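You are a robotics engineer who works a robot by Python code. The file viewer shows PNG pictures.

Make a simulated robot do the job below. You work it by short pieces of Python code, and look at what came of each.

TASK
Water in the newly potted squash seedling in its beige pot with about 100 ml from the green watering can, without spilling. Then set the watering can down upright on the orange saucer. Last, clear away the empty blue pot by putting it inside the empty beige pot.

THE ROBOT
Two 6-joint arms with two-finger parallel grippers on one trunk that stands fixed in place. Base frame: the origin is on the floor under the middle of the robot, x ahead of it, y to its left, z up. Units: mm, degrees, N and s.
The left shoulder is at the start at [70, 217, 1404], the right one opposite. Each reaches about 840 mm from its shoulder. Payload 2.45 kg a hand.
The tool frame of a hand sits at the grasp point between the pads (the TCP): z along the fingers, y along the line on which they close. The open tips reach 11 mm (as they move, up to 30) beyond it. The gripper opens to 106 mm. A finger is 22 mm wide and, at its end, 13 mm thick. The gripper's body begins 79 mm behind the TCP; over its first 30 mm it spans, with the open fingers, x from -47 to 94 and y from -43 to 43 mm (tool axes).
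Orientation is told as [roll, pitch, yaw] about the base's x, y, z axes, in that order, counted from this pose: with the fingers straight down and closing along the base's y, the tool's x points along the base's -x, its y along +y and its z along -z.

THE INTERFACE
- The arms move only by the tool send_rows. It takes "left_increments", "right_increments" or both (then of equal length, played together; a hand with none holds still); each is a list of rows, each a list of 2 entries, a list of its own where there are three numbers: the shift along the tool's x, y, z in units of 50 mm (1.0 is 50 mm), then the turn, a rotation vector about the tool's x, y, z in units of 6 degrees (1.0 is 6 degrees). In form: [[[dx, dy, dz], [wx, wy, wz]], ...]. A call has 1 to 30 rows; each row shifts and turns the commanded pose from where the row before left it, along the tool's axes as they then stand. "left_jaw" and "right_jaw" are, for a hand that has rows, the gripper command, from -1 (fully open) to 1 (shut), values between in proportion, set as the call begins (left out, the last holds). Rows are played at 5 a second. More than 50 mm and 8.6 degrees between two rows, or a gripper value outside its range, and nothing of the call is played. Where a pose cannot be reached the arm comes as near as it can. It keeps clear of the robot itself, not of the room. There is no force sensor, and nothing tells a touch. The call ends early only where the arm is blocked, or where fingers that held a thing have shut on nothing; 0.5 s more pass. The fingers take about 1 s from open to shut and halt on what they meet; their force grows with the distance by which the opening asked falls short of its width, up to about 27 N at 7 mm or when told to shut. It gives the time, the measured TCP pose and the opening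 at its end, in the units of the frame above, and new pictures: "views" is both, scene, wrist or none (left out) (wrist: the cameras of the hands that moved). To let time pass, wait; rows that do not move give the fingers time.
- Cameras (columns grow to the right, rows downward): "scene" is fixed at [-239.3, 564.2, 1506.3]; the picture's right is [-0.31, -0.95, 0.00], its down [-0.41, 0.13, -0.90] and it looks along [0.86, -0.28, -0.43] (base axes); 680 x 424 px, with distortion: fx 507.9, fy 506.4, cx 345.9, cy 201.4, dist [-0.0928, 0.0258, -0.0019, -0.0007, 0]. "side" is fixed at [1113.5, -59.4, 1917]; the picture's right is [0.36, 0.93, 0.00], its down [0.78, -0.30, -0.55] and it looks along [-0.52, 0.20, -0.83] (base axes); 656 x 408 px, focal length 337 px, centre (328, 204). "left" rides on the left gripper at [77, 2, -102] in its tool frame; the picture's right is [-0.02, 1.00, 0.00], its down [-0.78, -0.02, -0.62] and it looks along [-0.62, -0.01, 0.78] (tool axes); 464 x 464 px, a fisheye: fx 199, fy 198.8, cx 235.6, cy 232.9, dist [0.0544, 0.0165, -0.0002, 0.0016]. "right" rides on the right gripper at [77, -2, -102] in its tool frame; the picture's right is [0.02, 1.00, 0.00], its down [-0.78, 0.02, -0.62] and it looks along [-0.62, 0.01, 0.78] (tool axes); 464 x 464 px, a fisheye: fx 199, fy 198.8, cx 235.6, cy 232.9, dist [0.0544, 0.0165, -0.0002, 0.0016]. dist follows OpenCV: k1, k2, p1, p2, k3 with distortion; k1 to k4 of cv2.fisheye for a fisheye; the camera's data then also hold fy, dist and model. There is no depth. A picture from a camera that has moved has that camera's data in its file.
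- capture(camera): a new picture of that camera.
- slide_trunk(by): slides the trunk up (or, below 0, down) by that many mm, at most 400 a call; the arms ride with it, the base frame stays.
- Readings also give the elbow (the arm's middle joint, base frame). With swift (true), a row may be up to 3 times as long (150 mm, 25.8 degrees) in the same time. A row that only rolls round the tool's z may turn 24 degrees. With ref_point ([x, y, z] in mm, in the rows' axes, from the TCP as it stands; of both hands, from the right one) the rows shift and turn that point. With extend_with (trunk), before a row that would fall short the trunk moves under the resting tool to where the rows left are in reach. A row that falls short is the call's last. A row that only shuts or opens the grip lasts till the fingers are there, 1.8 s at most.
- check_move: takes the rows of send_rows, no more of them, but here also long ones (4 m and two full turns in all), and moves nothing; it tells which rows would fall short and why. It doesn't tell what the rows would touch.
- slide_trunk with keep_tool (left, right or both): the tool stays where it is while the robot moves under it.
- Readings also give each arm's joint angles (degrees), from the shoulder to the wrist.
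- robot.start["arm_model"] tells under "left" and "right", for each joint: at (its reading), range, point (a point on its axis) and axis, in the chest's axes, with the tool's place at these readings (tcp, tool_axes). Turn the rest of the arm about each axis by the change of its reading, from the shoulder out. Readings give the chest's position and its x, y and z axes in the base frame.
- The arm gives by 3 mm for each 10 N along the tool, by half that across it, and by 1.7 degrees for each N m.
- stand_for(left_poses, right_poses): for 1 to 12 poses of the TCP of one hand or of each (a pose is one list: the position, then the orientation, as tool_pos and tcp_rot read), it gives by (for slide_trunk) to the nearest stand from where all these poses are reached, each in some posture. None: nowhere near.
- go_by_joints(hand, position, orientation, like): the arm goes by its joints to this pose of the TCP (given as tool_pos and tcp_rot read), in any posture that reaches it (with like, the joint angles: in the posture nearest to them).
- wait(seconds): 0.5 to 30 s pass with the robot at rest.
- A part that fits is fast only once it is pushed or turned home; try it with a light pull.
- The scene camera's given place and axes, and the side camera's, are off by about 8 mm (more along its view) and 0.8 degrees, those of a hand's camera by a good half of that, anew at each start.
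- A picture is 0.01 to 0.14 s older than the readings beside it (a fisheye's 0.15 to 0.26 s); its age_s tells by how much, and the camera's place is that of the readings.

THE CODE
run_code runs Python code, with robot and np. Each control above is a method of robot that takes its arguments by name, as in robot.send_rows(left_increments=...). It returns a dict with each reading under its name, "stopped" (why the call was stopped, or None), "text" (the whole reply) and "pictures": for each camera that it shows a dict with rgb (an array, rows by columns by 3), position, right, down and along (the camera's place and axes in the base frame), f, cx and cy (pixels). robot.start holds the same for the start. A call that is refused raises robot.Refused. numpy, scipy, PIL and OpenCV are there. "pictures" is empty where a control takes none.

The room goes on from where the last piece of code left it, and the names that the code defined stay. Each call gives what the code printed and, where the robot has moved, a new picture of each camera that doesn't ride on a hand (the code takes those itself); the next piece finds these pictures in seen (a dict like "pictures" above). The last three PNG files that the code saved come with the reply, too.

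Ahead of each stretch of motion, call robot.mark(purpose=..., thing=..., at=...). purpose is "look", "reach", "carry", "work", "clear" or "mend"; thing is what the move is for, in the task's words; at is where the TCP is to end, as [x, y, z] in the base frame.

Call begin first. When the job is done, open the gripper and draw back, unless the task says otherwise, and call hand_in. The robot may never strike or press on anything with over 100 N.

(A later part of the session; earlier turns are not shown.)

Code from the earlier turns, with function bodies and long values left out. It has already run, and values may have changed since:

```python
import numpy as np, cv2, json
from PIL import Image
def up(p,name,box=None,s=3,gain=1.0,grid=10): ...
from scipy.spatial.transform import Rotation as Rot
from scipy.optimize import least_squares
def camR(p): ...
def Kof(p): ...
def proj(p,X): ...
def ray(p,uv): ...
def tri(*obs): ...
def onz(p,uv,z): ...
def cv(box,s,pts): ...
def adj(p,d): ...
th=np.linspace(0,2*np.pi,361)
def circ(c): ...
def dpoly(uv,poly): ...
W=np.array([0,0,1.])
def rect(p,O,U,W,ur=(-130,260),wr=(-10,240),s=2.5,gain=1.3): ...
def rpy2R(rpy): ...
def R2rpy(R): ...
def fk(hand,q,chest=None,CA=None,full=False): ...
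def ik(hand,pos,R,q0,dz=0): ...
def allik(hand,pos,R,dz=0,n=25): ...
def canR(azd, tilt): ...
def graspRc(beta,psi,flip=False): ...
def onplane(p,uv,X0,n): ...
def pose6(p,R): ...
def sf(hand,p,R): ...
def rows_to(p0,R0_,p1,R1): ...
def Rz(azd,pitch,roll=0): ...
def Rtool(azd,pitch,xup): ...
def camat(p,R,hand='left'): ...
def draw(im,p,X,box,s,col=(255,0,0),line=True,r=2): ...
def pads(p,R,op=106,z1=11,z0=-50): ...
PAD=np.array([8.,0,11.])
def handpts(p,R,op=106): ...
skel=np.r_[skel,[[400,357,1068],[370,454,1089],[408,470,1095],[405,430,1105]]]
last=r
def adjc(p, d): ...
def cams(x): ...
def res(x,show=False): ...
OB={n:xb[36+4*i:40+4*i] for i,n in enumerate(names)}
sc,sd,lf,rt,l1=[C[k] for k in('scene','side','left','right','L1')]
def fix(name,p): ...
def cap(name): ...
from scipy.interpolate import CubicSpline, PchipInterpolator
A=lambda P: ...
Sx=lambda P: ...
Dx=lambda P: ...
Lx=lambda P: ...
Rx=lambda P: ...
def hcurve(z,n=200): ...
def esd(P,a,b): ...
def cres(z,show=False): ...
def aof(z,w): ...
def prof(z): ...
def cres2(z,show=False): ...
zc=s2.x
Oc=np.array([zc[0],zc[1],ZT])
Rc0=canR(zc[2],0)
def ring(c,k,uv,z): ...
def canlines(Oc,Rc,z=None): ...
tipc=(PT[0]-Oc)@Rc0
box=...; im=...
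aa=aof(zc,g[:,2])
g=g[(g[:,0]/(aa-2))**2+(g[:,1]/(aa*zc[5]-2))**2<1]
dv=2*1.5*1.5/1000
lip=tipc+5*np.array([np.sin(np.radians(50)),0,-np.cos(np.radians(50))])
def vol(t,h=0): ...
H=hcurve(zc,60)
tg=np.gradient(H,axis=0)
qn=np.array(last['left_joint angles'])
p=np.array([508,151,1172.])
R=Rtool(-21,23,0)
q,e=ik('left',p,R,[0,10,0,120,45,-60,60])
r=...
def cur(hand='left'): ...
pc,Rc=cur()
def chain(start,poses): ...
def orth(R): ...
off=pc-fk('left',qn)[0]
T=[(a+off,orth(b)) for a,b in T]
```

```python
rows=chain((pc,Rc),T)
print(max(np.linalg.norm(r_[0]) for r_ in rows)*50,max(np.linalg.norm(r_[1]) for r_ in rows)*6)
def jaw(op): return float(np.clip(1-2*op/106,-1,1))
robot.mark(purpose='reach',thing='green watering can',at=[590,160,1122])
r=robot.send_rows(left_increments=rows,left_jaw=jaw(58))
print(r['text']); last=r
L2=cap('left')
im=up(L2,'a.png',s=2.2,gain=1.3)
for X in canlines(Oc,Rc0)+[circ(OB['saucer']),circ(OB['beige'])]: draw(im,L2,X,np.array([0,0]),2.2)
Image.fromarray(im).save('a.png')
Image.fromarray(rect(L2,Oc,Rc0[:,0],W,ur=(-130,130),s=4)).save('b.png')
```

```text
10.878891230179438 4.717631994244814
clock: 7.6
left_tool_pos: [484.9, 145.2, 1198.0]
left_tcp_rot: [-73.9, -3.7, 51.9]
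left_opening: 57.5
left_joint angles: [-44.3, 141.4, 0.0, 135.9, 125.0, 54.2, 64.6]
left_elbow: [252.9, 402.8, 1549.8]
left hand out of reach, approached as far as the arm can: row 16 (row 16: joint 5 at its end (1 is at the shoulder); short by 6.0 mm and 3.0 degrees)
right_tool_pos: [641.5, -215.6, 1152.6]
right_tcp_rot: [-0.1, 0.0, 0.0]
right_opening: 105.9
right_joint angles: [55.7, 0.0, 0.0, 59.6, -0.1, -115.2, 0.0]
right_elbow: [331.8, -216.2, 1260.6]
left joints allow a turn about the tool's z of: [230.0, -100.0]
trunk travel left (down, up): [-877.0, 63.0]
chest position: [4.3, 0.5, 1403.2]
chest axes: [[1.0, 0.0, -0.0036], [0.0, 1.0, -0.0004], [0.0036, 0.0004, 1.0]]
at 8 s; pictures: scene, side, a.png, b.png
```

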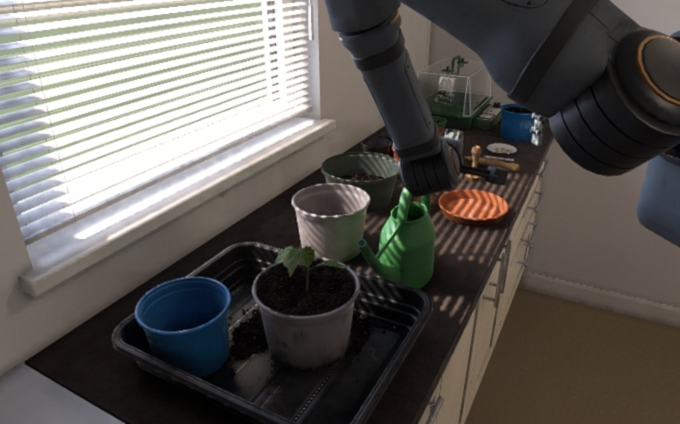

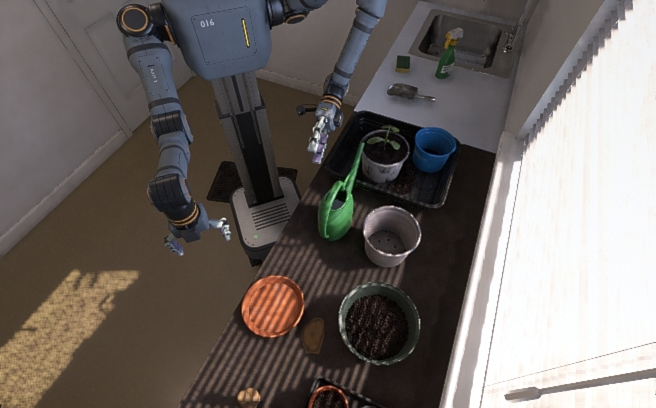

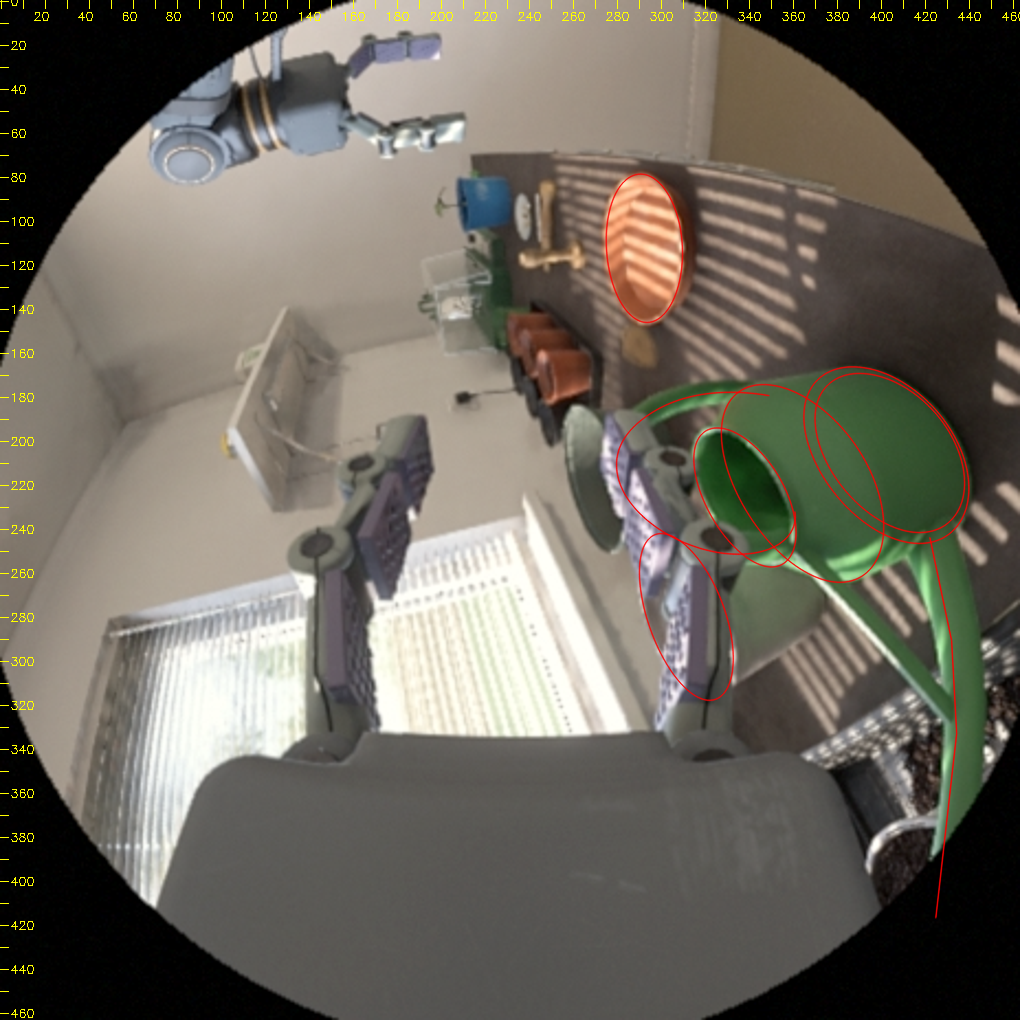

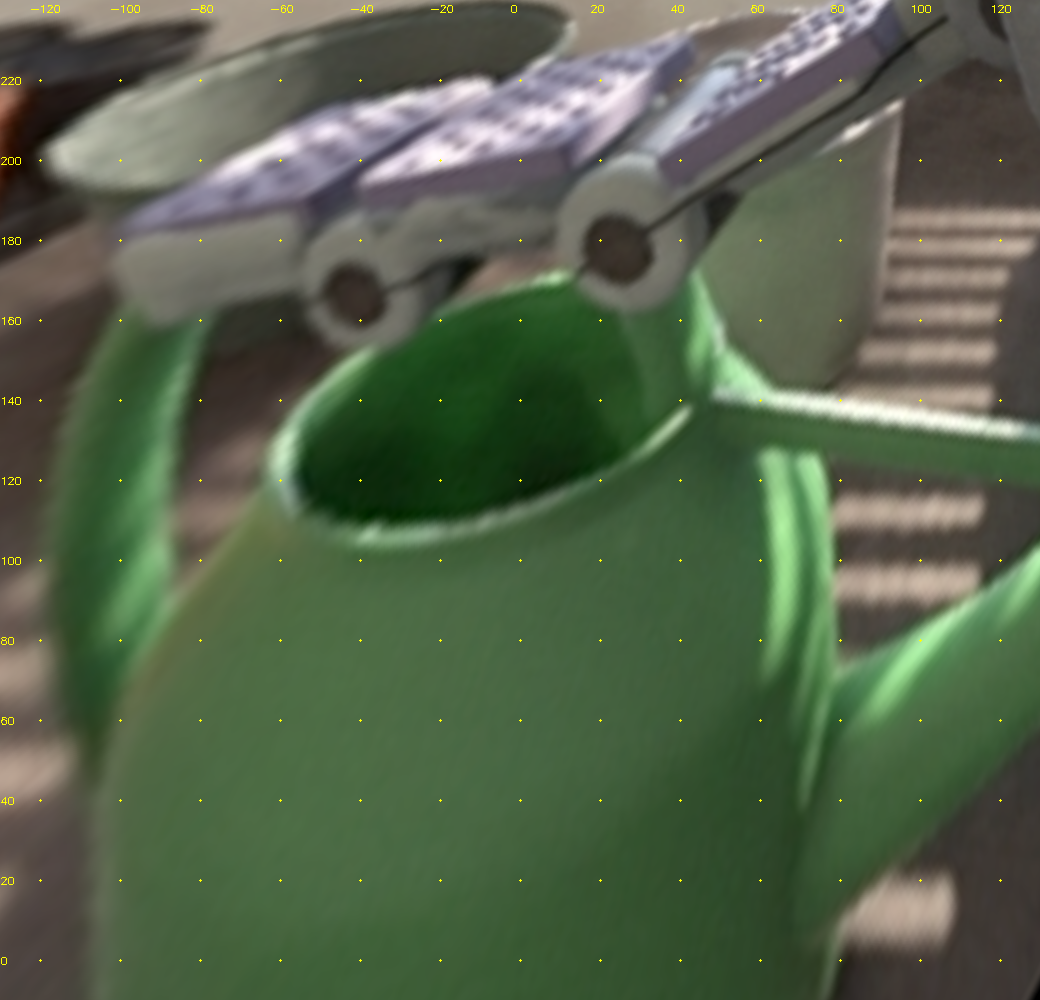

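```python
qn=np.array(last['left_joint angles']); pc,Rc=cur(); print(Rc.round(2), allik('left',pc-off,Rc,n=20))
skel=np.r_[np.r_[hcurve(zc,25),[(215,0,187),(190,0,157),(165,0,127),(110,0,133)]]@Rc0.T+Oc]
cands=[]
for p,R in [(pc,Rc),((490,148,1192),Rtool(-34,17,0)),((495,150,1185),Rtool(-31,17,-3)),((500,150,1180),Rtool(-28,17,-4)),((505,155,1170),Rtool(-25,17,-5)),((500,150,1180),Rtool(-36,15,-4))]:
    p=np.array(p,float); q,e=ik('left',p-off,R,[0,10,0,120,45,-60,60])
    T=[fk('left',qn+(q-qn)*t,full=True) for t in np.linspace(0,1,11)]
    cl=[np.linalg.norm(handpts(*t[:2],58)[:,None]-skel[None],axis=2).min() for t in T]
    print(p,q.round(0),round(e,1),np.round(cl),'elbow',T[-1][2][3].round(0)); print('   ',[t[0].round(0).tolist() for t in T[::2]], [a.tolist() for a in allik('left',p-off,R,n=20)])
    cands.append((p,R,q))
```

```text
[[-0.62 -0.18  0.77]
 [-0.79  0.22 -0.58]
 [-0.06 -0.96 -0.28]] [array([ -17.,   39.,    0.,  136., -127.,   37., -107.]), array([-17.,  39.,   0., 136.,  53., -37.,  73.]), array([ -44.,  141.,    0.,  136.,  -55.,  -54., -115.])]
[ 484.9  145.2 1198. ] [-17.  39.   0. 136.  53. -37.  73.] 0.0 [ 89.  98. 107. 115. 120. 121. 119. 114. 107.  98.  89.] elbow [  33.  403. 1174.]
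    [[481.0, 145.0, 1201.0], [467.0, 148.0, 1213.0], [456.0, 149.0, 1218.0], [453.0, 148.0, 1216.0], [463.0, 147.0, 1209.0], [482.0, 145.0, 1202.0]] [[-17.0, 39.0, 0.0, 136.0, -127.0, 37.0, -107.0], [-17.0, 39.0, 0.0, 136.0, 53.0, -37.0, 73.0], [-44.0, 141.0, 0.0, 136.0, -55.0, -54.0, -115.0]]
[ 490.  148. 1192.] [-16.  33.   0. 136.  48. -40.  78.] 0.0 [ 89.  99. 109. 117. 122. 123. 119. 112. 103.  93.  83.] elbow [  30.  380. 1158.]
    [[481.0, 145.0, 1201.0], [466.0, 148.0, 1213.0], [454.0, 148.0, 1218.0], [453.0, 148.0, 1214.0], [466.0, 148.0, 1205.0], [487.0, 148.0, 1196.0]] [[-16.0, 33.0, 0.0, 136.0, -132.0, 40.0, -102.0], [-16.0, 33.0, 0.0, 136.0, 48.0, -40.0, 78.0], [-46.0, 147.0, 0.0, 136.0, -49.0, -58.0, -110.0]]
[ 495.  150. 1185.] [-16.  27.   0. 136.  43. -42.  74.] 0.0 [ 89.  99. 109. 116. 120. 119. 114. 106.  95.  83.  73.] elbow [  25.  353. 1143.]
    [[481.0, 145.0, 1201.0], [465.0, 148.0, 1213.0], [453.0, 150.0, 1217.0], [454.0, 150.0, 1211.0], [470.0, 150.0, 1200.0], [492.0, 150.0, 1189.0]] [[-16.0, 27.0, 0.0, 136.0, -137.0, 42.0, -106.0], [-16.0, 27.0, 0.0, 136.0, 43.0, -42.0, 74.0]]
[ 500.  150. 1180.] [-16.  20.   0. 135.  38. -45.  71.] 0.0 [ 89.  99. 109. 116. 119. 117. 110. 100.  87.  75.  66.] elbow [  21.  320. 1129.]
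    [[481.0, 145.0, 1201.0], [465.0, 149.0, 1214.0], [453.0, 151.0, 1217.0], [456.0, 151.0, 1210.0], [474.0, 152.0, 1197.0], [497.0, 150.0, 1184.0]] [[-16.0, 20.0, 0.0, 135.0, -142.0, 45.0, -109.0], [-16.0, 20.0, 0.0, 135.0, 38.0, -45.0, 71.0]]
[ 505.  155. 1170.] [-17.  16.   0. 134.  34. -44.  69.] 0.0 [ 89.  99. 108. 113. 115. 111. 103.  91.  77.  64.  56.] elbow [  16.  299. 1123.]
    [[481.0, 145.0, 1201.0], [465.0, 151.0, 1214.0], [455.0, 155.0, 1217.0], [460.0, 157.0, 1207.0], [479.0, 158.0, 1191.0], [502.0, 155.0, 1174.0]] [[-17.0, 16.0, 0.0, 134.0, -146.0, 44.0, -111.0], [-17.0, 16.0, 0.0, 134.0, 34.0, -44.0, 69.0]]
[ 500.  150. 1180.] [-15.  32.   0. 131.  56. -37.  64.] 0.0 [ 89.  93.  97. 100. 101. 100.  95.  88.  80.  72.  68.] elbow [  32.  374. 1154.]
    [[481.0, 145.0, 1201.0], [475.0, 157.0, 1214.0], [469.0, 165.0, 1218.0], [470.0, 167.0, 1212.0], [480.0, 163.0, 1198.0], [497.0, 150.0, 1184.0]] [[-15.0, 32.0, 0.0, 131.0, -124.0, 37.0, -116.0], [-15.0, 32.0, 0.0, 131.0, 56.0, -37.0, 64.0]]
at 8 s; pictures: none, as the robot has not moved
```

```python
robot.mark(purpose='reach',thing='green watering can',at=[590,160,1122])
for i in (2,5):
    p,R,q=cands[i]
    try:
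        r=robot.go_by_joints(hand='left',position=list(map(float,p)),orientation=list(map(float,R2rpy(R))),like=list(map(float,q)))
        print(i,r['text']); last=r; break
    except robot.Refused as ex: print(i,ex)
```

```text
2 it found no way there; nothing moved
5 clock: 11.3
left_tool_pos: [499.6, 150.8, 1180.7]
left_tcp_rot: [-75.2, -3.8, 52.8]
left_opening: 57.5
left_joint angles: [-15.8, 32.0, 0.0, 131.2, 56.3, -36.9, 63.0]
left_elbow: [30.4, 377.0, 1152.1]
right_tool_pos: [641.7, -215.9, 1152.4]
right_tcp_rot: [-0.1, 0.0, 0.0]
right_opening: 105.9
right_joint angles: [55.7, -0.1, 0.0, 59.3, -0.1, -115.0, 0.0]
right_elbow: [333.8, -216.0, 1261.4]
trunk travel left (down, up): [-877.0, 63.0]
chest position: [4.6, 1.0, 1403.6]
chest axes: [[1.0, 0.0, -0.0033], [0.0, 1.0, -0.0001], [0.0033, 0.0001, 1.0]]
at 11 s; pictures: scene, side
```

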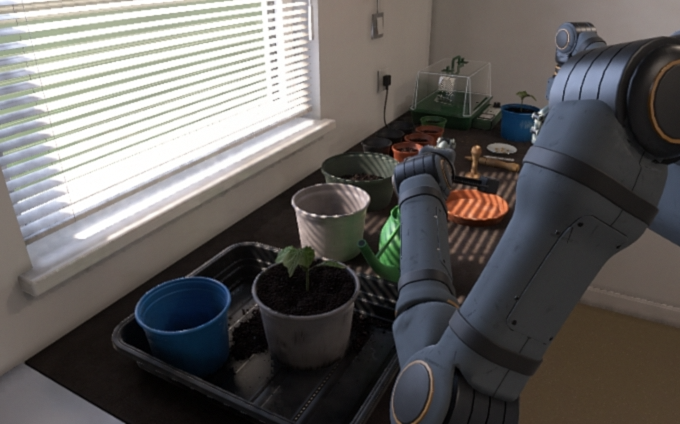

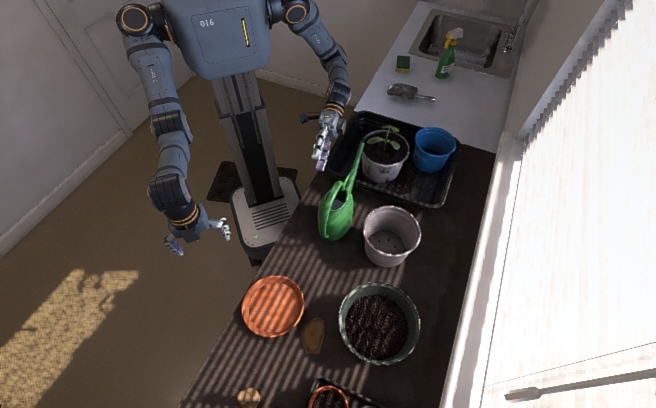

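```python
from scipy.spatial.transform import Slerp
def path(keys,n=None,smax=35,amax=6,ease=True):
    # smooth path through key poses (first = current)
    P=np.array([k[0] for k in keys],float); Rs=Rot.from_matrix([k[1] for k in keys])
    d=np.maximum(np.linalg.norm(np.diff(P,axis=0),axis=1)/smax,np.degrees((Rs[:-1].inv()*Rs[1:]).magnitude())/amax); s=np.r_[0,np.cumsum(np.maximum(d,1e-6))]
    if n is None: n=max(2,int(np.ceil(s[-1]*(1.35 if ease else 1))))
    t=np.linspace(0,1,n+1)[1:]
    if ease: t=0.35*t+0.65*t*t*(3-2*t)
    t=np.clip(t*s[-1],0,s[-1])
    f=PchipInterpolator(s,P); rv=PchipInterpolator(s,(Rs[0].inv()*Rs).as_rotvec())
    return [(f(u),(Rs[0]*Rot.from_rotvec(rv(u))).as_matrix()) for u in t]
hc=np.array([-38,0,207.]); BETA=16.5
Hfull=hcurve(zc,150)@Rc0.T+Oc
for psi in (46,49,52,55,58):
    Rg=graspRc(BETA,psi); gc=hc-Rg@PAD
    pg,RG=Oc+Rc0@gc,Rc0@Rg
    ppre=pg-72*RG[:,2]
    T=path([cur(),(ppre,RG)])+path([(ppre,RG),(pg,RG)])
    print(psi,pg.round(0),ppre.round(0),ik('left',pg-off,RG,q)[0].round(0),ik('left',ppre-off,RG,q)[0].round(0),robot.check_move(left_increments=chain(cur(),T))['text'][:150])
L3=cap('left')
im=up(L3,'a.png',s=2.2,gain=1.3)
for X in canlines(Oc,Rc0)+[circ(OB['saucer']),circ(OB['beige'])]: draw(im,L3,X,np.array([0,0]),2.2)
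Image.fromarray(im).save('a.png')
```

```text
46 [ 588.  156. 1123.] [ 518.  155. 1138.] [ -9. -19.   0. 114.  -3. -26.  62.] [-23. -23.   0. 128.  13. -28.  44.] left hand would fall short: row 6, 7, 8, 9, 10, 11, 12 (row 6: the arm would meet the robot's body; short by 4.0 mm and 3.0 degrees; the last pose is 
49 [ 589.  157. 1123.] [ 519.  160. 1139.] [ -9. -16.   0. 115.   3. -29.  61.] [-23. -23.   0. 129.  13. -31.  45.] left hand would fall short: row 6, 7, 8, 9, 10, 11 (row 6: the arm would meet the robot's body; short by 4.0 mm and 3.0 degrees; the last pose is in r
52 [ 589.  157. 1123.] [ 519.  164. 1139.] [ -8. -12.   0. 115.   8. -31.  59.] [-22. -16.   0. 129.  14. -33.  51.] left hand would fall short: row 7, 8 (row 7: the arm would meet the robot's body; short by 4.0 mm and 3.0 degrees; the last pose is in reach with the 
55 [ 590.  158. 1123.] [ 521.  168. 1140.] [ -7.  -8.   0. 115.  13. -33.  59.] [-21.  -9.   0. 130.  16. -35.  56.] every row is in reach
58 [ 590.  158. 1123.] [ 522.  172. 1140.] [ -7.  -5.   0. 115.  19. -35.  58.] [-20.  -1.   0. 129.  20. -36.  61.] every row is in reach
at 11 s; pictures: scene, side, a.png
```

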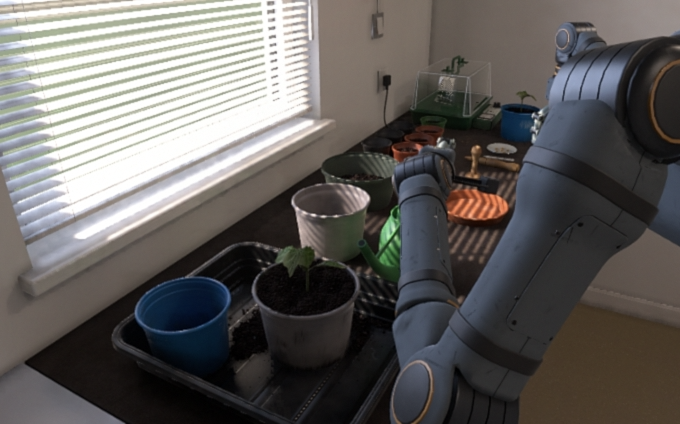

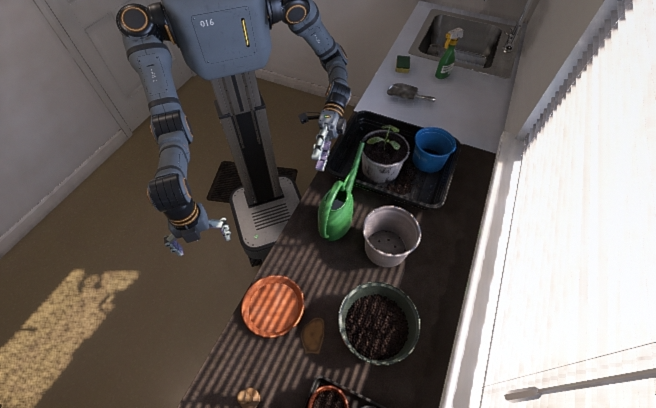

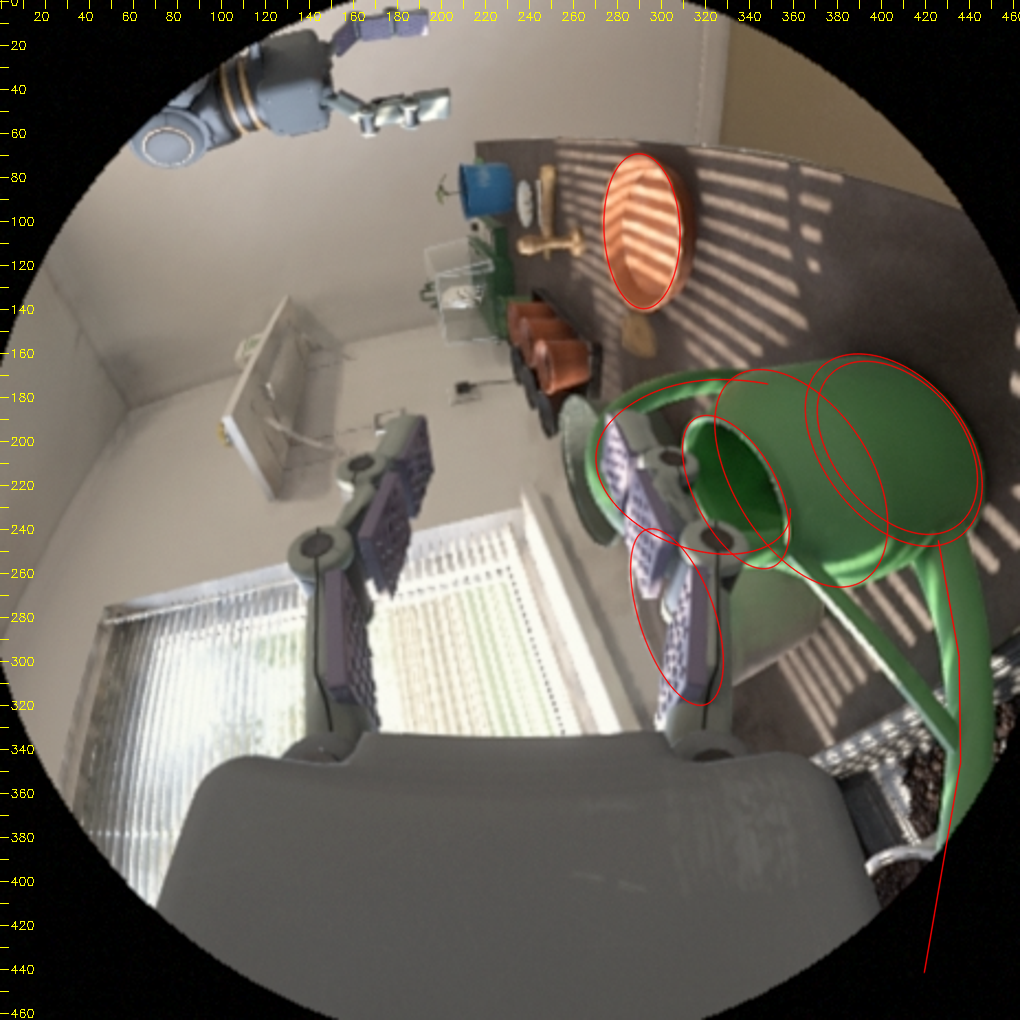

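```python
def boxes(op):
    adv=np.sqrt(51**2-(op/2-15)**2)-33; B=[]
    for s in(1,-1):
        for (y0,y1,z0,z1,x0,x1) in((op/2,op/2+14,-17+adv,11+adv,-3,19),(op/2,op/2+22,-63+adv,-15+adv,-5,21),(min(op/2,20),max(op/2+20,36),-85,-55+adv,-4,20)):
            B.append(((x0,min(s*y0,s*y1),z0),(x1,max(s*y0,s*y1),z1)))
    B+=[((-47,-43,-150),(45,43,-79)),((45,-16,-135),(94,16,-90)),((-45,-45,-260),(45,45,-150))]
    return np.array(B,float)
def clear(p,R,op,X):
    Y=(X-p)@R; B=boxes(op); d=np.maximum(np.maximum(B[:,None,0]-Y[None],Y[None]-B[:,None,1]),0); return np.linalg.norm(d,axis=2).min()
Hh=hcurve(zc,150); tg=np.gradient(Hh,axis=0); tg/=np.linalg.norm(tg,axis=1)[:,None]; nn=np.cross(tg,[0,1,0])
cansurf=np.concatenate([Hh+7*np.cos(a)*nn+10*np.sin(a)*np.array([0,1,0]) for a in np.linspace(0,6.28,12)]+[np.c_[48*np.cos(th),35*np.sin(th),145+0*th][::5],np.linspace((50,0,143),(165,0,133),20),np.linspace((155,0,133),(208,0,194),20)])
Rg=graspRc(BETA,53); gc=hc-Rg@PAD; pg,RG=Oc+Rc0@gc,Rc0@Rg
R2=Rc0@graspRc(BETA,58.5); R3=Rc0@graspRc(BETA,55.5)
T=path([cur(),(pg-70*RG[:,2]+[0,-6,4],R2),(pg-38*RG[:,2]+[0,-2,0],R3),(pg,RG)],n=13)
print([round(clear(a,b,57,cansurf@Rc0.T+Oc)) for a,b in T])
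rows=chain(cur(),T); ck=robot.check_move(left_increments=rows)['text']; print(ck)
assert 'every row' in ck and min(clear(a,b,57,cansurf@Rc0.T+Oc) for a,b in T)>7
robot.mark(purpose='reach',thing='green watering can',at=[float(v) for v in pg])
r=robot.send_rows(left_increments=rows); print(r['text']); last=r
print(cur()[0]-pg,np.degrees(Rot.from_matrix(cur()[1]@RG.T).as_rotvec()))
L4=cap('left'); box=(130,110,464,360)
im=up(L4,'a.png',box,s=3.5,gain=1.3)
for X in canlines(Oc,Rc0): draw(im,L4,X,np.array(box),3.5)
draw(im,L4,[Oc+Rc0@hc],np.array(box),3.5,(255,255,0),False,3)
Image.fromarray(im).save('a.png')
```

```text
[52, 50, 46, 42, 37, 31, 26, 21, 14, 10, 9, 9, 9]
left hand would fall short: row 11, 12, 13 (row 11: the arm would meet the robot's body; short by 10.0 mm and 1.0 degrees; the last pose is in reach with the trunk moved by 50.0 mm; with extend_with the robot looks for a place from which the rows are in reach)
Traceback (most recent call last):
  File "code29", line 18, in <module>
    assert 'every row' in ck and min(clear(a,b,57,cansurf@Rc0.T+Oc) for a,b in T)>7
           ^^^^^^^^^^^^^^^^^^^^^^^^^^^^^^^^^^^^^^^^^^^^^^^^^^^^^^^^^^^^^^^^^^^^^^^^
AssertionError
at 11 s; pictures: scene, side
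```

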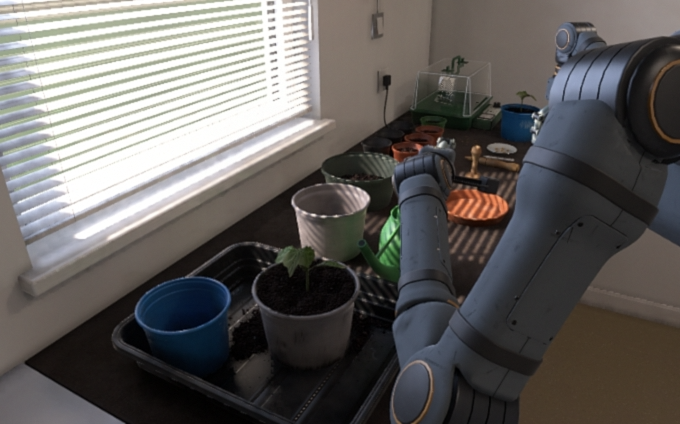

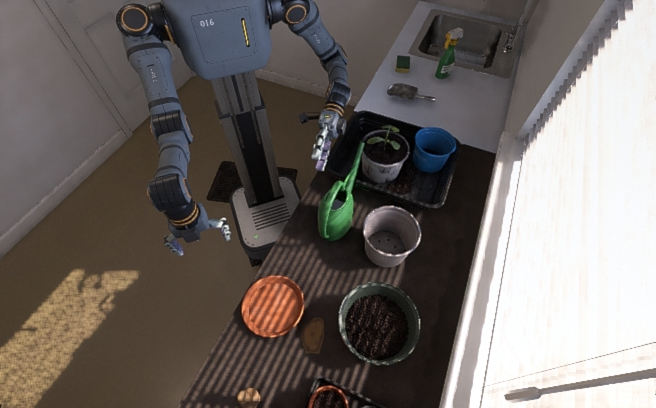

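```python
Rg=graspRc(BETA,56); gc=hc-Rg@PAD; pg,RG=Oc+Rc0@gc,Rc0@Rg
R2=Rc0@graspRc(BETA,61); R3=Rc0@graspRc(BETA,58)
T=path([cur(),(pg-68*RG[:,2]+[0,-9,4],R2),(pg-38*RG[:,2]+[0,-3,0],R3),(pg,RG)],n=13)
print([round(clear(a,b,57,cansurf@Rc0.T+Oc)) for a,b in T],[ik('left',a-off,b,q)[0][1].round(0) for a,b in T])
rows=chain(cur(),T); ck=robot.check_move(left_increments=rows)['text']; print(ck)
assert 'every row' in ck and min(clear(a,b,57,cansurf@Rc0.T+Oc) for a,b in T)>6
robot.mark(purpose='reach',thing='green watering can',at=[float(v) for v in pg])
r=robot.send_rows(left_increments=rows); print(r['text']); last=r
print(cur()[0]-pg,np.degrees(Rot.from_matrix(cur()[1]@RG.T).as_rotvec()))
L4=cap('left'); box=(130,110,464,360)
im=up(L4,'a.png',box,s=3.5,gain=1.3)
for X in canlines(Oc,Rc0): draw(im,L4,X,np.array(box),3.5)
draw(im,L4,[Oc+Rc0@hc],np.array(box),3.5,(255,255,0),False,3)
Image.fromarray(im).save('a.png')
```

```text
[52, 50, 46, 41, 36, 30, 24, 18, 13, 9, 7, 7, 7] [np.float64(31.0), np.float64(28.0), np.float64(23.0), np.float64(18.0), np.float64(12.0), np.float64(6.0), np.float64(2.0), np.float64(-2.0), np.float64(-4.0), np.float64(-6.0), np.float64(-6.0), np.float64(-7.0), np.float64(-7.0)]
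every row is in reach
clock: 15.1
left_tool_pos: [590.0, 156.5, 1120.2]
left_tcp_rot: [-76.0, -9.3, 78.3]
left_opening: 57.5
left_joint angles: [-7.4, -7.7, 0.0, 114.6, 15.3, -33.0, 57.6]
left_elbow: [60.8, 176.1, 1107.8]
right_tool_pos: [641.0, -217.5, 1151.4]
right_tcp_rot: [0.0, 0.0, 0.0]
right_opening: 105.9
right_joint angles: [55.7, 0.0, 0.0, 59.4, -0.1, -115.0, 0.0]
right_elbow: [333.8, -216.0, 1261.4]
left joints allow a turn about the tool's z of: [230.0, -110.0]
trunk travel left (down, up): [-877.0, 63.0]
chest position: [6.2, -0.7, 1403.9]
chest axes: [[1.0, 0.0, -0.0035], [0.0, 1.0, 0.0005], [0.0035, -0.0005, 1.0]]
[ 0.00583945 -1.287724   -2.96060823] [0.19893244 0.1631343  0.08538481]
at 15 s; pictures: scene, side, a.png
```

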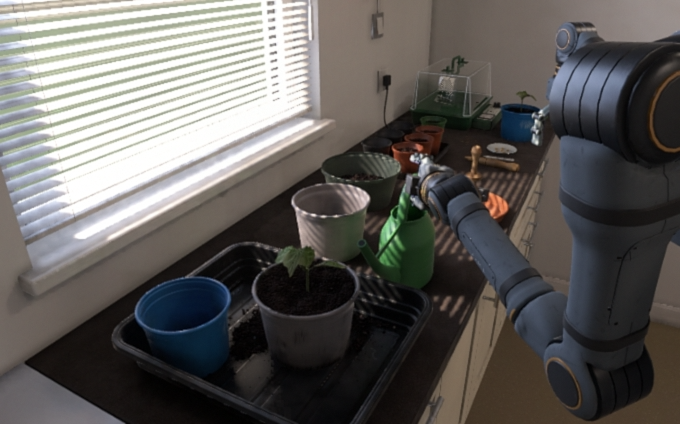

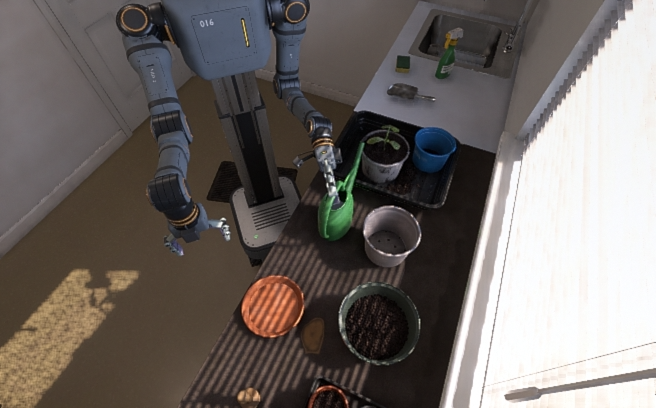

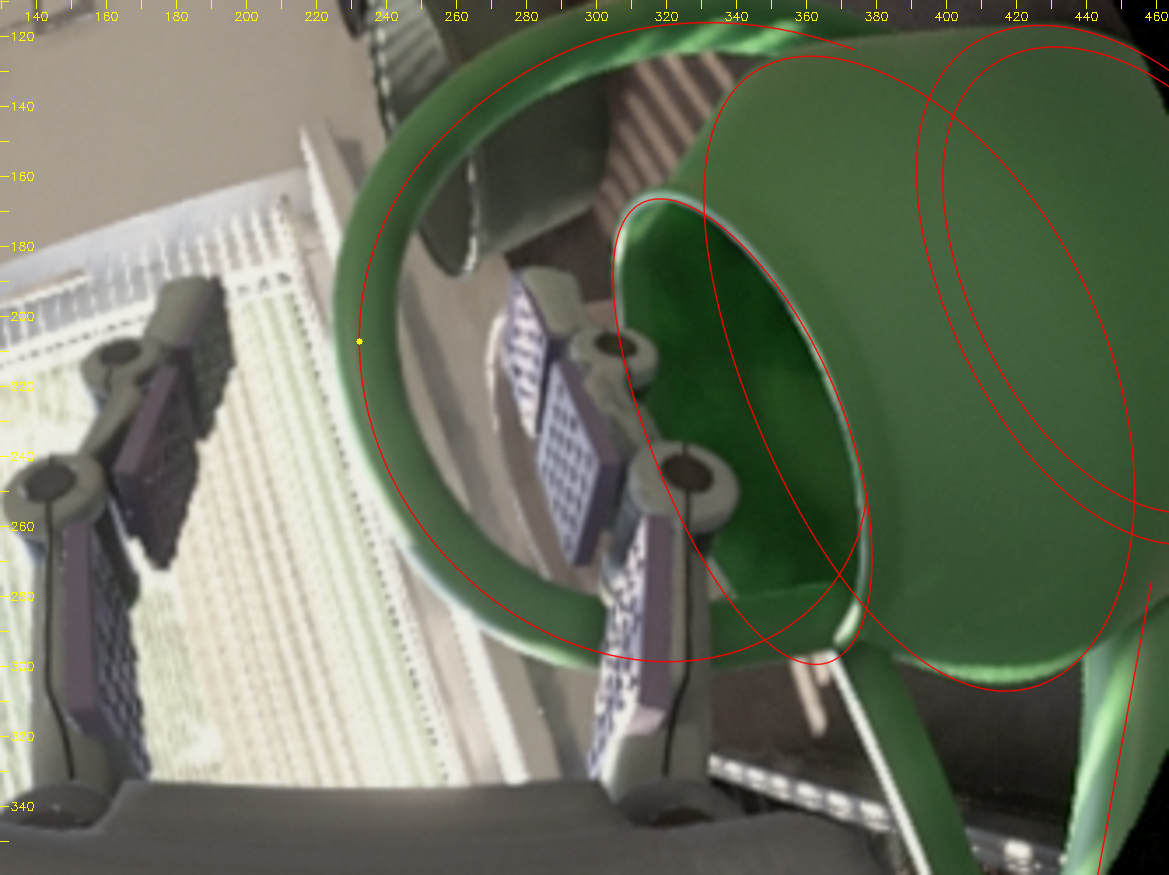

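```python
Z=[[0.,0.,0.],[0.,0.,0.]]
S4={k:fix(k,v) for k,v in seen.items()}
r=robot.send_rows(left_increments=[Z],left_jaw=1.0); print(r['text']); last=r
L5=cap('left'); box=(130,90,464,360)
im=up(L5,'a.png',box,s=3.5,gain=1.3)
for X in canlines(Oc,Rc0): draw(im,L5,X,np.array(box),3.5)
Image.fromarray(im).save('a.png')
```

```text
clock: 16.9
left_tool_pos: [590.1, 156.7, 1119.9]
left_tcp_rot: [-76.5, -9.0, 78.3]
left_opening: 16.4
left_joint angles: [-7.6, -7.6, 0.0, 114.5, 15.9, -32.4, 57.4]
left_elbow: [59.3, 180.0, 1110.8]
right_tool_pos: [641.3, -217.4, 1151.1]
right_tcp_rot: [0.0, 0.0, 0.0]
right_opening: 105.9
right_joint angles: [55.7, 0.0, 0.0, 59.5, -0.1, -115.1, 0.0]
right_elbow: [329.6, -215.6, 1260.8]
left joints allow a turn about the tool's z of: [230.0, -110.0]
trunk travel left (down, up): [-877.0, 63.0]
chest position: [6.7, -0.6, 1403.9]
chest axes: [[1.0, 0.0, -0.0039], [0.0, 1.0, 0.0004], [0.0039, -0.0004, 1.0]]
at 17 s; pictures: scene, side, a.png
```

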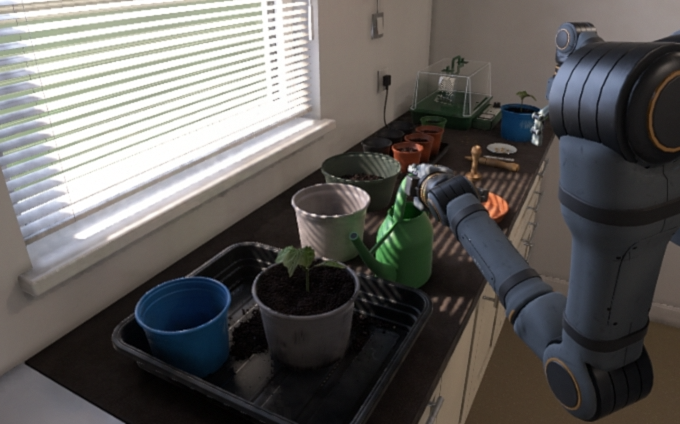

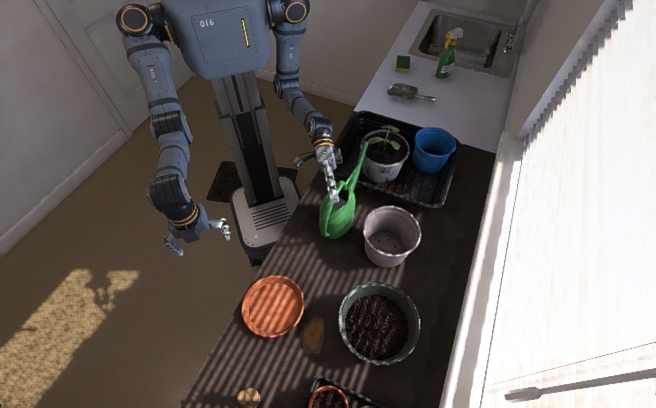

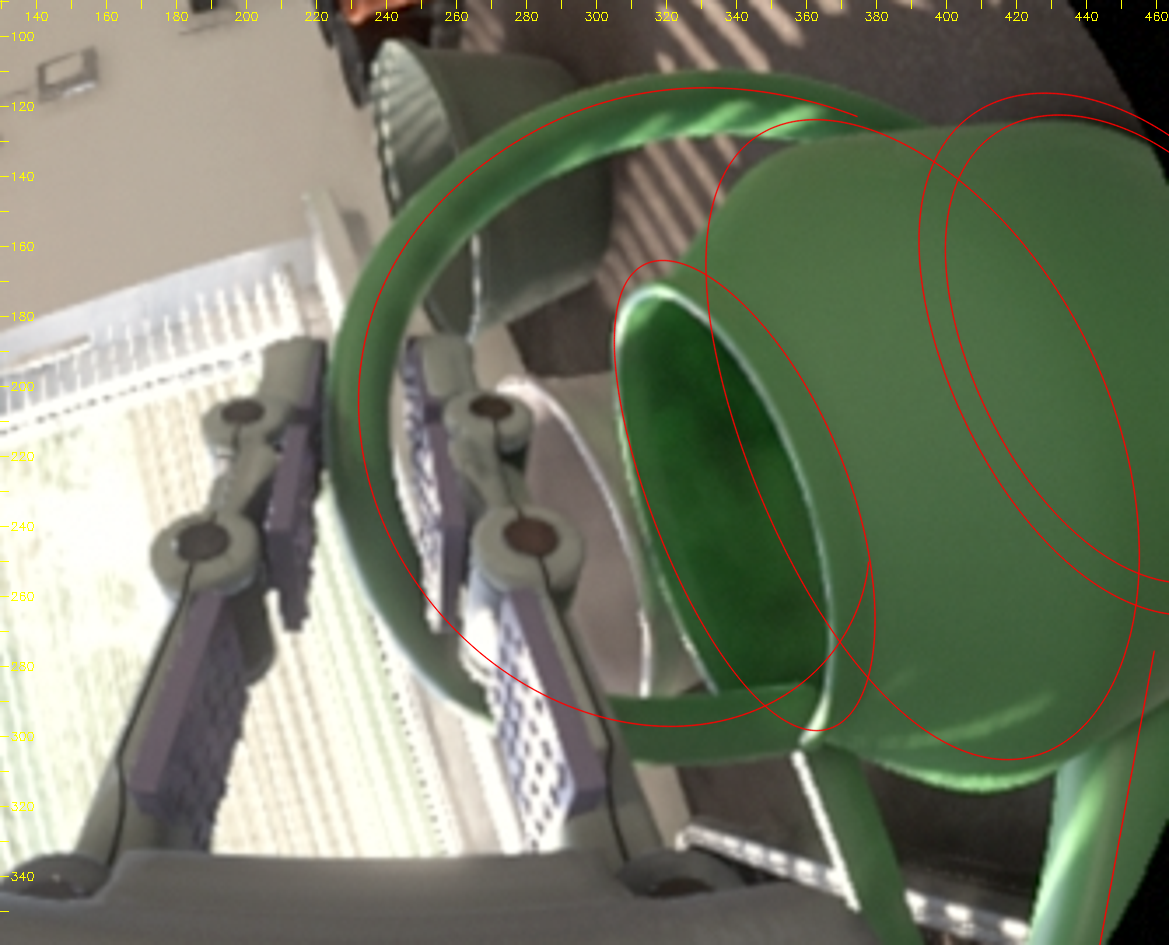

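```python
from scipy.spatial import ConvexHull
from scipy import ndimage as ndi
SP=np.array([(70,38,19),(110,72,14),(140,100,11.5),(165,127,9.5),(190,156,8),(tipc[0],tipc[2],7.)])
BR=np.array([(50,141,3.),(160,126,3.)])
def tube(SP,n=60):
    s=np.r_[0,np.cumsum(np.linalg.norm(np.diff(SP[:,:2],axis=0),axis=1))]; c=CubicSpline(s,SP)(np.linspace(0,s[-1]-(3 if len(SP)>2 else 0),n)); return np.c_[c[:,0],0*c[:,0],c[:,1]],c[:,2]
w_=prof(zc)[0]; a_=aof(zc,w_); tt=np.linspace(0,2*np.pi,60)
BODY=np.stack([a_[:,None]*np.cos(tt),zc[5]*a_[:,None]*np.sin(tt),w_[:,None]+0*tt],-1).reshape(-1,3)
HC=hcurve(zc,160); RIM=np.c_[zc[10]+(zc[8]-1.5)*np.cos(th),(zc[5]*zc[8]-1.5)*np.sin(th),zc[9]+0*th]
def green(p):
    a=ndi.gaussian_filter(p['rgb'].astype(float),(0.5,0.5,0)); return (a[...,1]-np.maximum(a[...,0],a[...,2]))/(a[...,1]+25)
def edges(p,thr=0.135):
    G=green(p)-thr; out=[]
    m=(G[:,:-1]*G[:,1:]<0); y,x=np.nonzero(m); ok=np.abs(G[y,x]-G[y,x+1])>0.03; out.append(np.c_[x+G[y,x]/(G[y,x]-G[y,x+1]),y][ok])
    m=(G[:-1]*G[1:]<0); y,x=np.nonzero(m); ok=np.abs(G[y,x]-G[y+1,x])>0.03; out.append(np.c_[x,y+G[y,x]/(G[y,x]-G[y+1,x])][ok])
    return np.concatenate(out)
def sil(p,d,Oc,Rc,SP=SP,BR=BR):
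    o=(p['position']-Oc)@Rc; d=d@Rc; f=p['f']
    ax=np.array([0,0,70])-o; ax/=np.linalg.norm(ax); e1=np.cross(ax,[0.1,0.2,1]); e1/=np.linalg.norm(e1); M=np.array([e1,np.cross(ax,e1),ax])
    B=(BODY-o)@M.T; Hq=ConvexHull(B[:,:2]/B[:,2:]).equations; N=Hq/np.linalg.norm(Hq,axis=1)[:,None]
    e=[((d@M.T)@N.T).max(1)*f]
    sv=np.array([1,zc[12]/zc[13],1]); ds=d*sv; ds/=np.linalg.norm(ds,axis=1)[:,None]
    for (c,rad),oo,dd in(((HC,zc[12]),o*sv,ds),(tube(SP),o,d),(tube(BR),o,d)):
        v=c-oo; L=np.linalg.norm(v,axis=1); t=dd@v.T; e.append(((np.sqrt(np.maximum(L**2-t**2,0))-rad)/L*f).min(1))
    return np.min(e,axis=0)
def fitcan(pics,O0,R0_,feat=(),rims=(),gates=(12,6,3,2),show=True):
    E=[edges(p) for p in pics]; Dd=[ray(p,e) for p,e in zip(pics,E)]; x=np.zeros(6)
    def P(x):
        Rn=R0_@Rot.from_rotvec(np.radians(x[3:])).as_matrix(); return O0+R0_@hc+x[:3]-Rn@hc,Rn
    for g_ in gates:
        Ds=[d[np.abs(sil(p,d,*P(x)))<g_] for p,d in zip(pics,Dd)]
        def f(x):
            O_,R_=P(x); r=[sil(p,d,O_,R_) for p,d in zip(pics,Ds)]; r=np.concatenate(r); c=g_/3
            r=[np.sign(r)*c*np.sqrt(np.log1p((r/c)**2))]
            r+=[5*(proj(p,O_+R_@X)[0]-uv) for p,X,uv in feat]+[2*dpoly(np.array(uv),proj(p,RIM@R_.T+O_)) for p,uv in rims]
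            return np.concatenate(r)
        s=least_squares(f,x,diff_step=None,max_nfev=25); x=s.x
    O_,R_=P(x)
    if show: print('can',O_.round(1),'az,tilt,roll',Rot.from_matrix(R_).as_euler('ZYX',degrees=True).round(2),'tip',(O_+R_@tipc).round(1),'n',[len(d) for d in Ds],'rms',[round(float(np.sqrt(np.mean(sil(p,d,O_,R_)**2))),2) for p,d in zip(pics,Ds)])
    return O_,R_
# calibrate spout and brace on the pictures with the can untouched
PP_=[sc,sd,lf,l1,L2,L3,L4]; Dd=[ray(p,edges(p)) for p in PP_]
def unp(y):
    S=SP.copy(); S[:5,1]=y[:5]; S[:,2]=y[5:11]; B=BR.copy(); B[:,1]=y[11:13]; B[:,2]=y[13]; return S,B
y=y0=np.r_[SP[:5,1],SP[:,2],BR[:,1],3]
for g_ in(5,3,2):
    Ds=[d[np.abs(sil(p,d,Oc,Rc0,*unp(y)))<g_] for p,d in zip(PP_,Dd)]
    y=least_squares(lambda y:np.concatenate([sil(p,d,Oc,Rc0,*unp(y)) for p,d in zip(PP_,Ds)]+[(y-y0)/4]),y,loss='soft_l1',max_nfev=12).x
S_,B_=unp(y); SP[:]=S_; BR[:]=B_; print(SP.round(1),BR.round(1))
print(Oc,zc[2]); fitcan([S4['scene'],S4['side'],L4],Oc,Rc0)
S5={k:fix(k,v) for k,v in seen.items()}
O5,R5=fitcan([S5['scene'],S5['side'],L5],Oc+Rc0@hc-canR(129,0)@hc,canR(129,0))
def showcan(O_,R_,items):
    for n,cam,box,s in items:
        im=up(cam,n+'.png',box,s,gain=1.4)
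        for X in canlines(O_,R_)[:-1]+[tube(SP)[0]@R_.T+O_]: draw(im,cam,X,np.array(box),s)
        draw(im,cam,[O_+R_@tipc],np.array(box),s,(255,255,0),False,2)
        Image.fromarray(im).save(n+'.png')
showcan(O5,R5,[('a',L5,(130,90,464,360),3),('b',S5['scene'],(330,160,470,310),6),('c',S5['side'],(300,120,400,250),7)])
```

```text
[[ 70.   44.1  18. ]
 [110.   67.3  14. ]
 [140.   93.8  11.4]
 [165.  120.3   9.8]
 [190.  152.5   8.2]
 [215.5 186.6   8.7]] [[ 50.  133.3   4.3]
 [160.  121.4   4.3]]
[571.89277156 174.98983441 912.3       ] 135.35505800235788
can [571.6 176.4 909.9] az,tilt,roll [135.82  -1.51  -0.08] tip [ 420.5  322.9 1102.1] n [205, 221, 1044] rms [1.2, 1.02, 0.9]
can [568.  183.4 913.9] az,tilt,roll [133.39  -2.43   1.42] tip [ 428.9  337.3 1109.4] n [246, 261, 979] rms [0.99, 0.96, 0.92]
at 17 s; pictures: a.png, b.png, c.png
```

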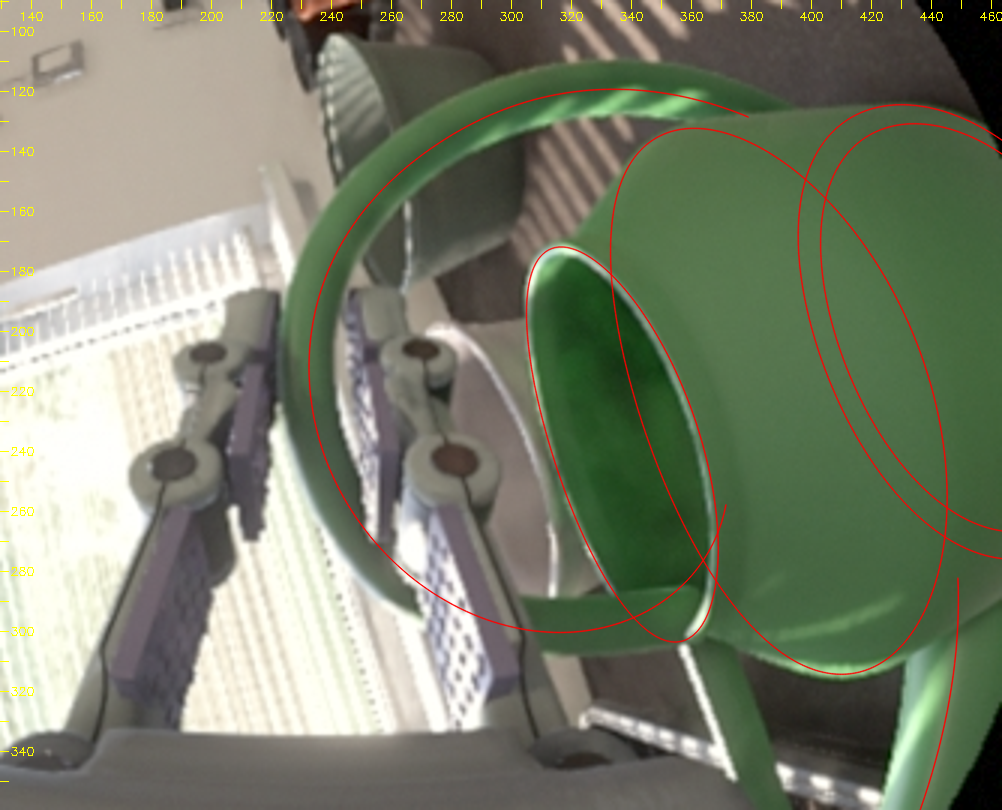

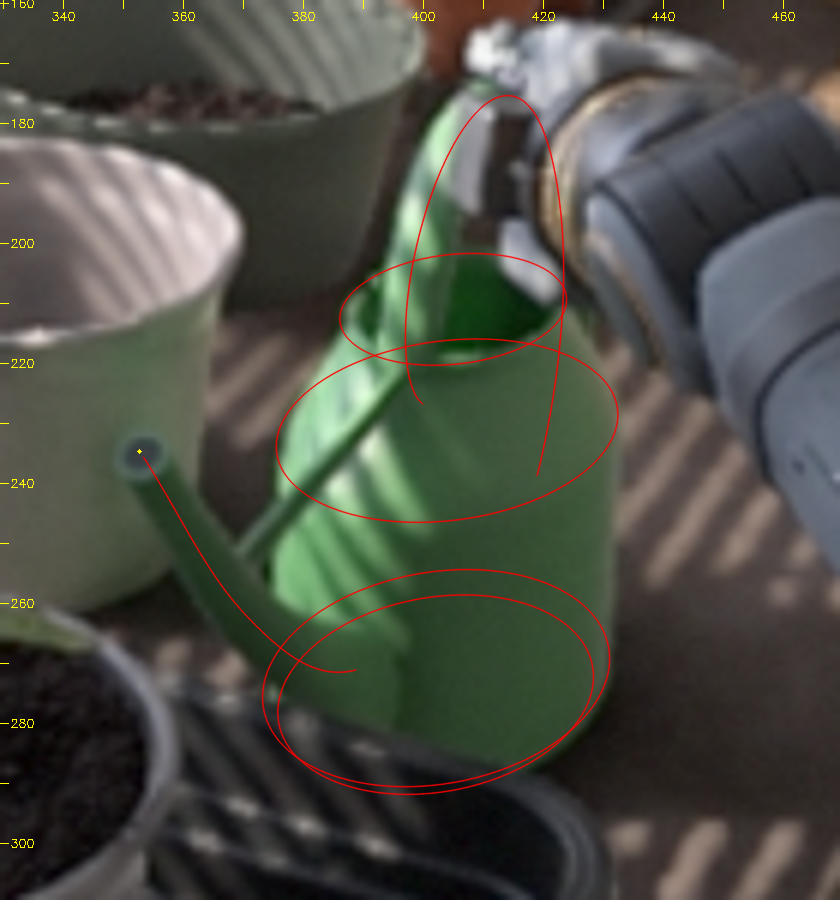

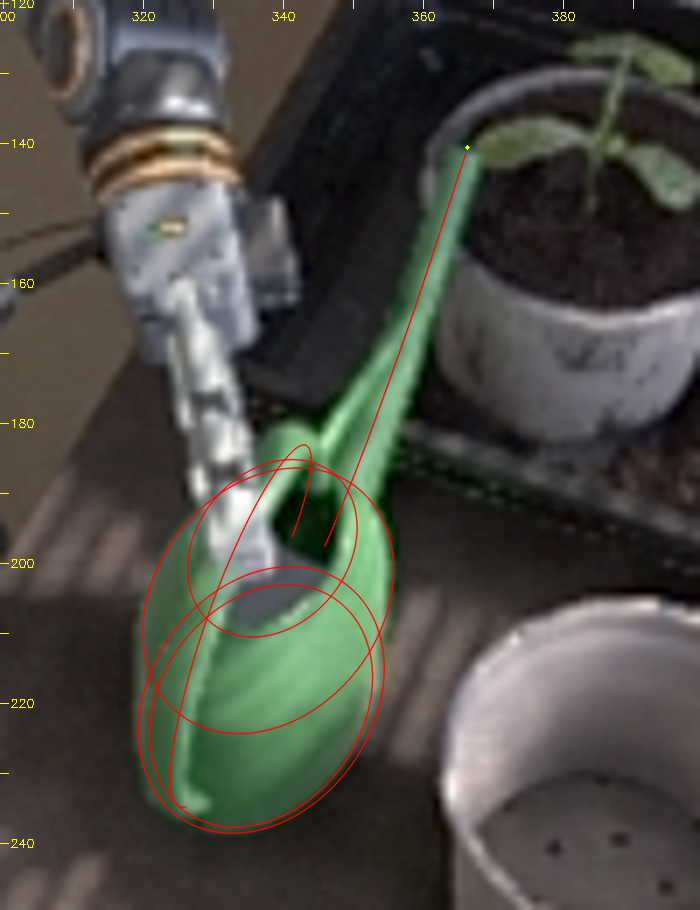

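```python
def rimpts(p,O_,R_,rng=4):
    uv=proj(p,RIM@R_.T+O_); t=np.gradient(uv,axis=0); t/=np.linalg.norm(t,axis=1)[:,None]; n=np.c_[t[:,1],-t[:,0]]
    I=p['rgb'].astype(float).mean(2); G=green(p); s=np.arange(-rng-3,rng+3.01,.25); out=[]
    for i in range(0,360,6):
        q=uv[i]+s[:,None]*n[i]; v=ndi.map_coordinates(I,q.T[::-1],order=3); g_=ndi.map_coordinates(G,q.T[::-1],order=1)
        k=10; sc_=v[k:-k]-np.maximum(v[:-2*k],v[2*k:]); j=sc_.argmax()+k
        j=j-3+v[j-3:j+4].argmax()
        if sc_.max()>15 and g_[max(j-12,0)]>.1 and g_[min(j+12,len(s)-1)]>.1: out.append(q[j])
    return np.array(out)
def tipscene(p,guess,r=4):
    a=p['rgb'].astype(float); v=np.clip(a[...,2]-a[...,1]+12,0,None)*(a.mean(2)<95); c=np.array(guess,float)
    yy,xx=np.mgrid[:a.shape[0],:a.shape[1]]
    for _ in range(5):
        w=v*(np.hypot(xx-c[0],yy-c[1])<r); c=np.array([(w*xx).sum(),(w*yy).sum()])/w.sum()
    return c
def inhand(O_,R_,pose=None):
    p,R=pose or cur(); Y=(HC@R_.T+O_-p)@R; m=(Y[:,2]>-25)&(Y[:,2]<42)&(np.abs(Y[:,1])<20); return Y[m][::3].round(1)
for nm,S,L,O_,R_,ts,td in(('before',S4,L4,Oc,Rc0,(361,242.5),(362,142)),('after',S5,L5,O5,R5,(352.7,235.7),(366,141))):
    rp=rimpts(L,O_,R_); t_=tipscene(S['scene'],ts); print(len(rp),t_)
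    O_,R_=fitcan([S['scene'],S['side'],L],O_,R_,feat=[(S['scene'],tipc,t_)]*4+[(S['side'],tipc,td)]*2,rims=[(L,rp)],gates=(4,2))
    if nm=='after': O5,R5=O_,R_
    print(inhand(O_,R_))
```

```text
23 [361.09809264 242.63760218]
can [572.5 175.3 912. ] az,tilt,roll [135.11   0.03  -0.4 ] tip [ 418.9  326.5 1098.5] n [196, 248, 1043] rms [1.02, 1.07, 0.94]
[[-16.   12.  -24.6]
 [-13.1   8.2 -20.5]
 [-10.1   4.9 -16. ]
 [ -6.8   2.1 -11.2]
 [ -3.4  -0.   -6.2]
 [  0.2  -1.5  -1. ]
 [  3.8  -2.4   4.3]
 [  7.4  -2.6   9.7]
 [ 11.   -2.3  15. ]
 [ 14.6  -1.3  20.4]
 [ 18.1   0.2  25.6]
 [ 21.6   2.3  30.6]
 [ 24.9   4.8  35.5]
 [ 28.    7.8  40.2]]
28 [353.07438017 235.45179063]
can [568.  183.6 914.2] az,tilt,roll [133.36  -2.17   1.09] tip [ 427.7  337.4 1108.8] n [242, 262, 977] rms [0.96, 0.98, 0.94]
[[-25.3  12.9 -24.1]
 [-22.5   8.9 -20.1]
 [-19.4   5.4 -15.8]
 [-16.    2.5 -11.2]
 [-12.5   0.2  -6.4]
 [ -8.8  -1.5  -1.3]
 [ -5.1  -2.6   3.8]
 [ -1.3  -3.    9.1]
 [  2.6  -2.7  14.3]
 [  6.4  -1.9  19.5]
 [ 10.1  -0.5  24.6]
 [ 13.8   1.4  29.5]
 [ 17.3   3.9  34.3]
 [ 20.7   6.8  38.9]]
at 17 s; pictures: none, as the robot has not moved
```

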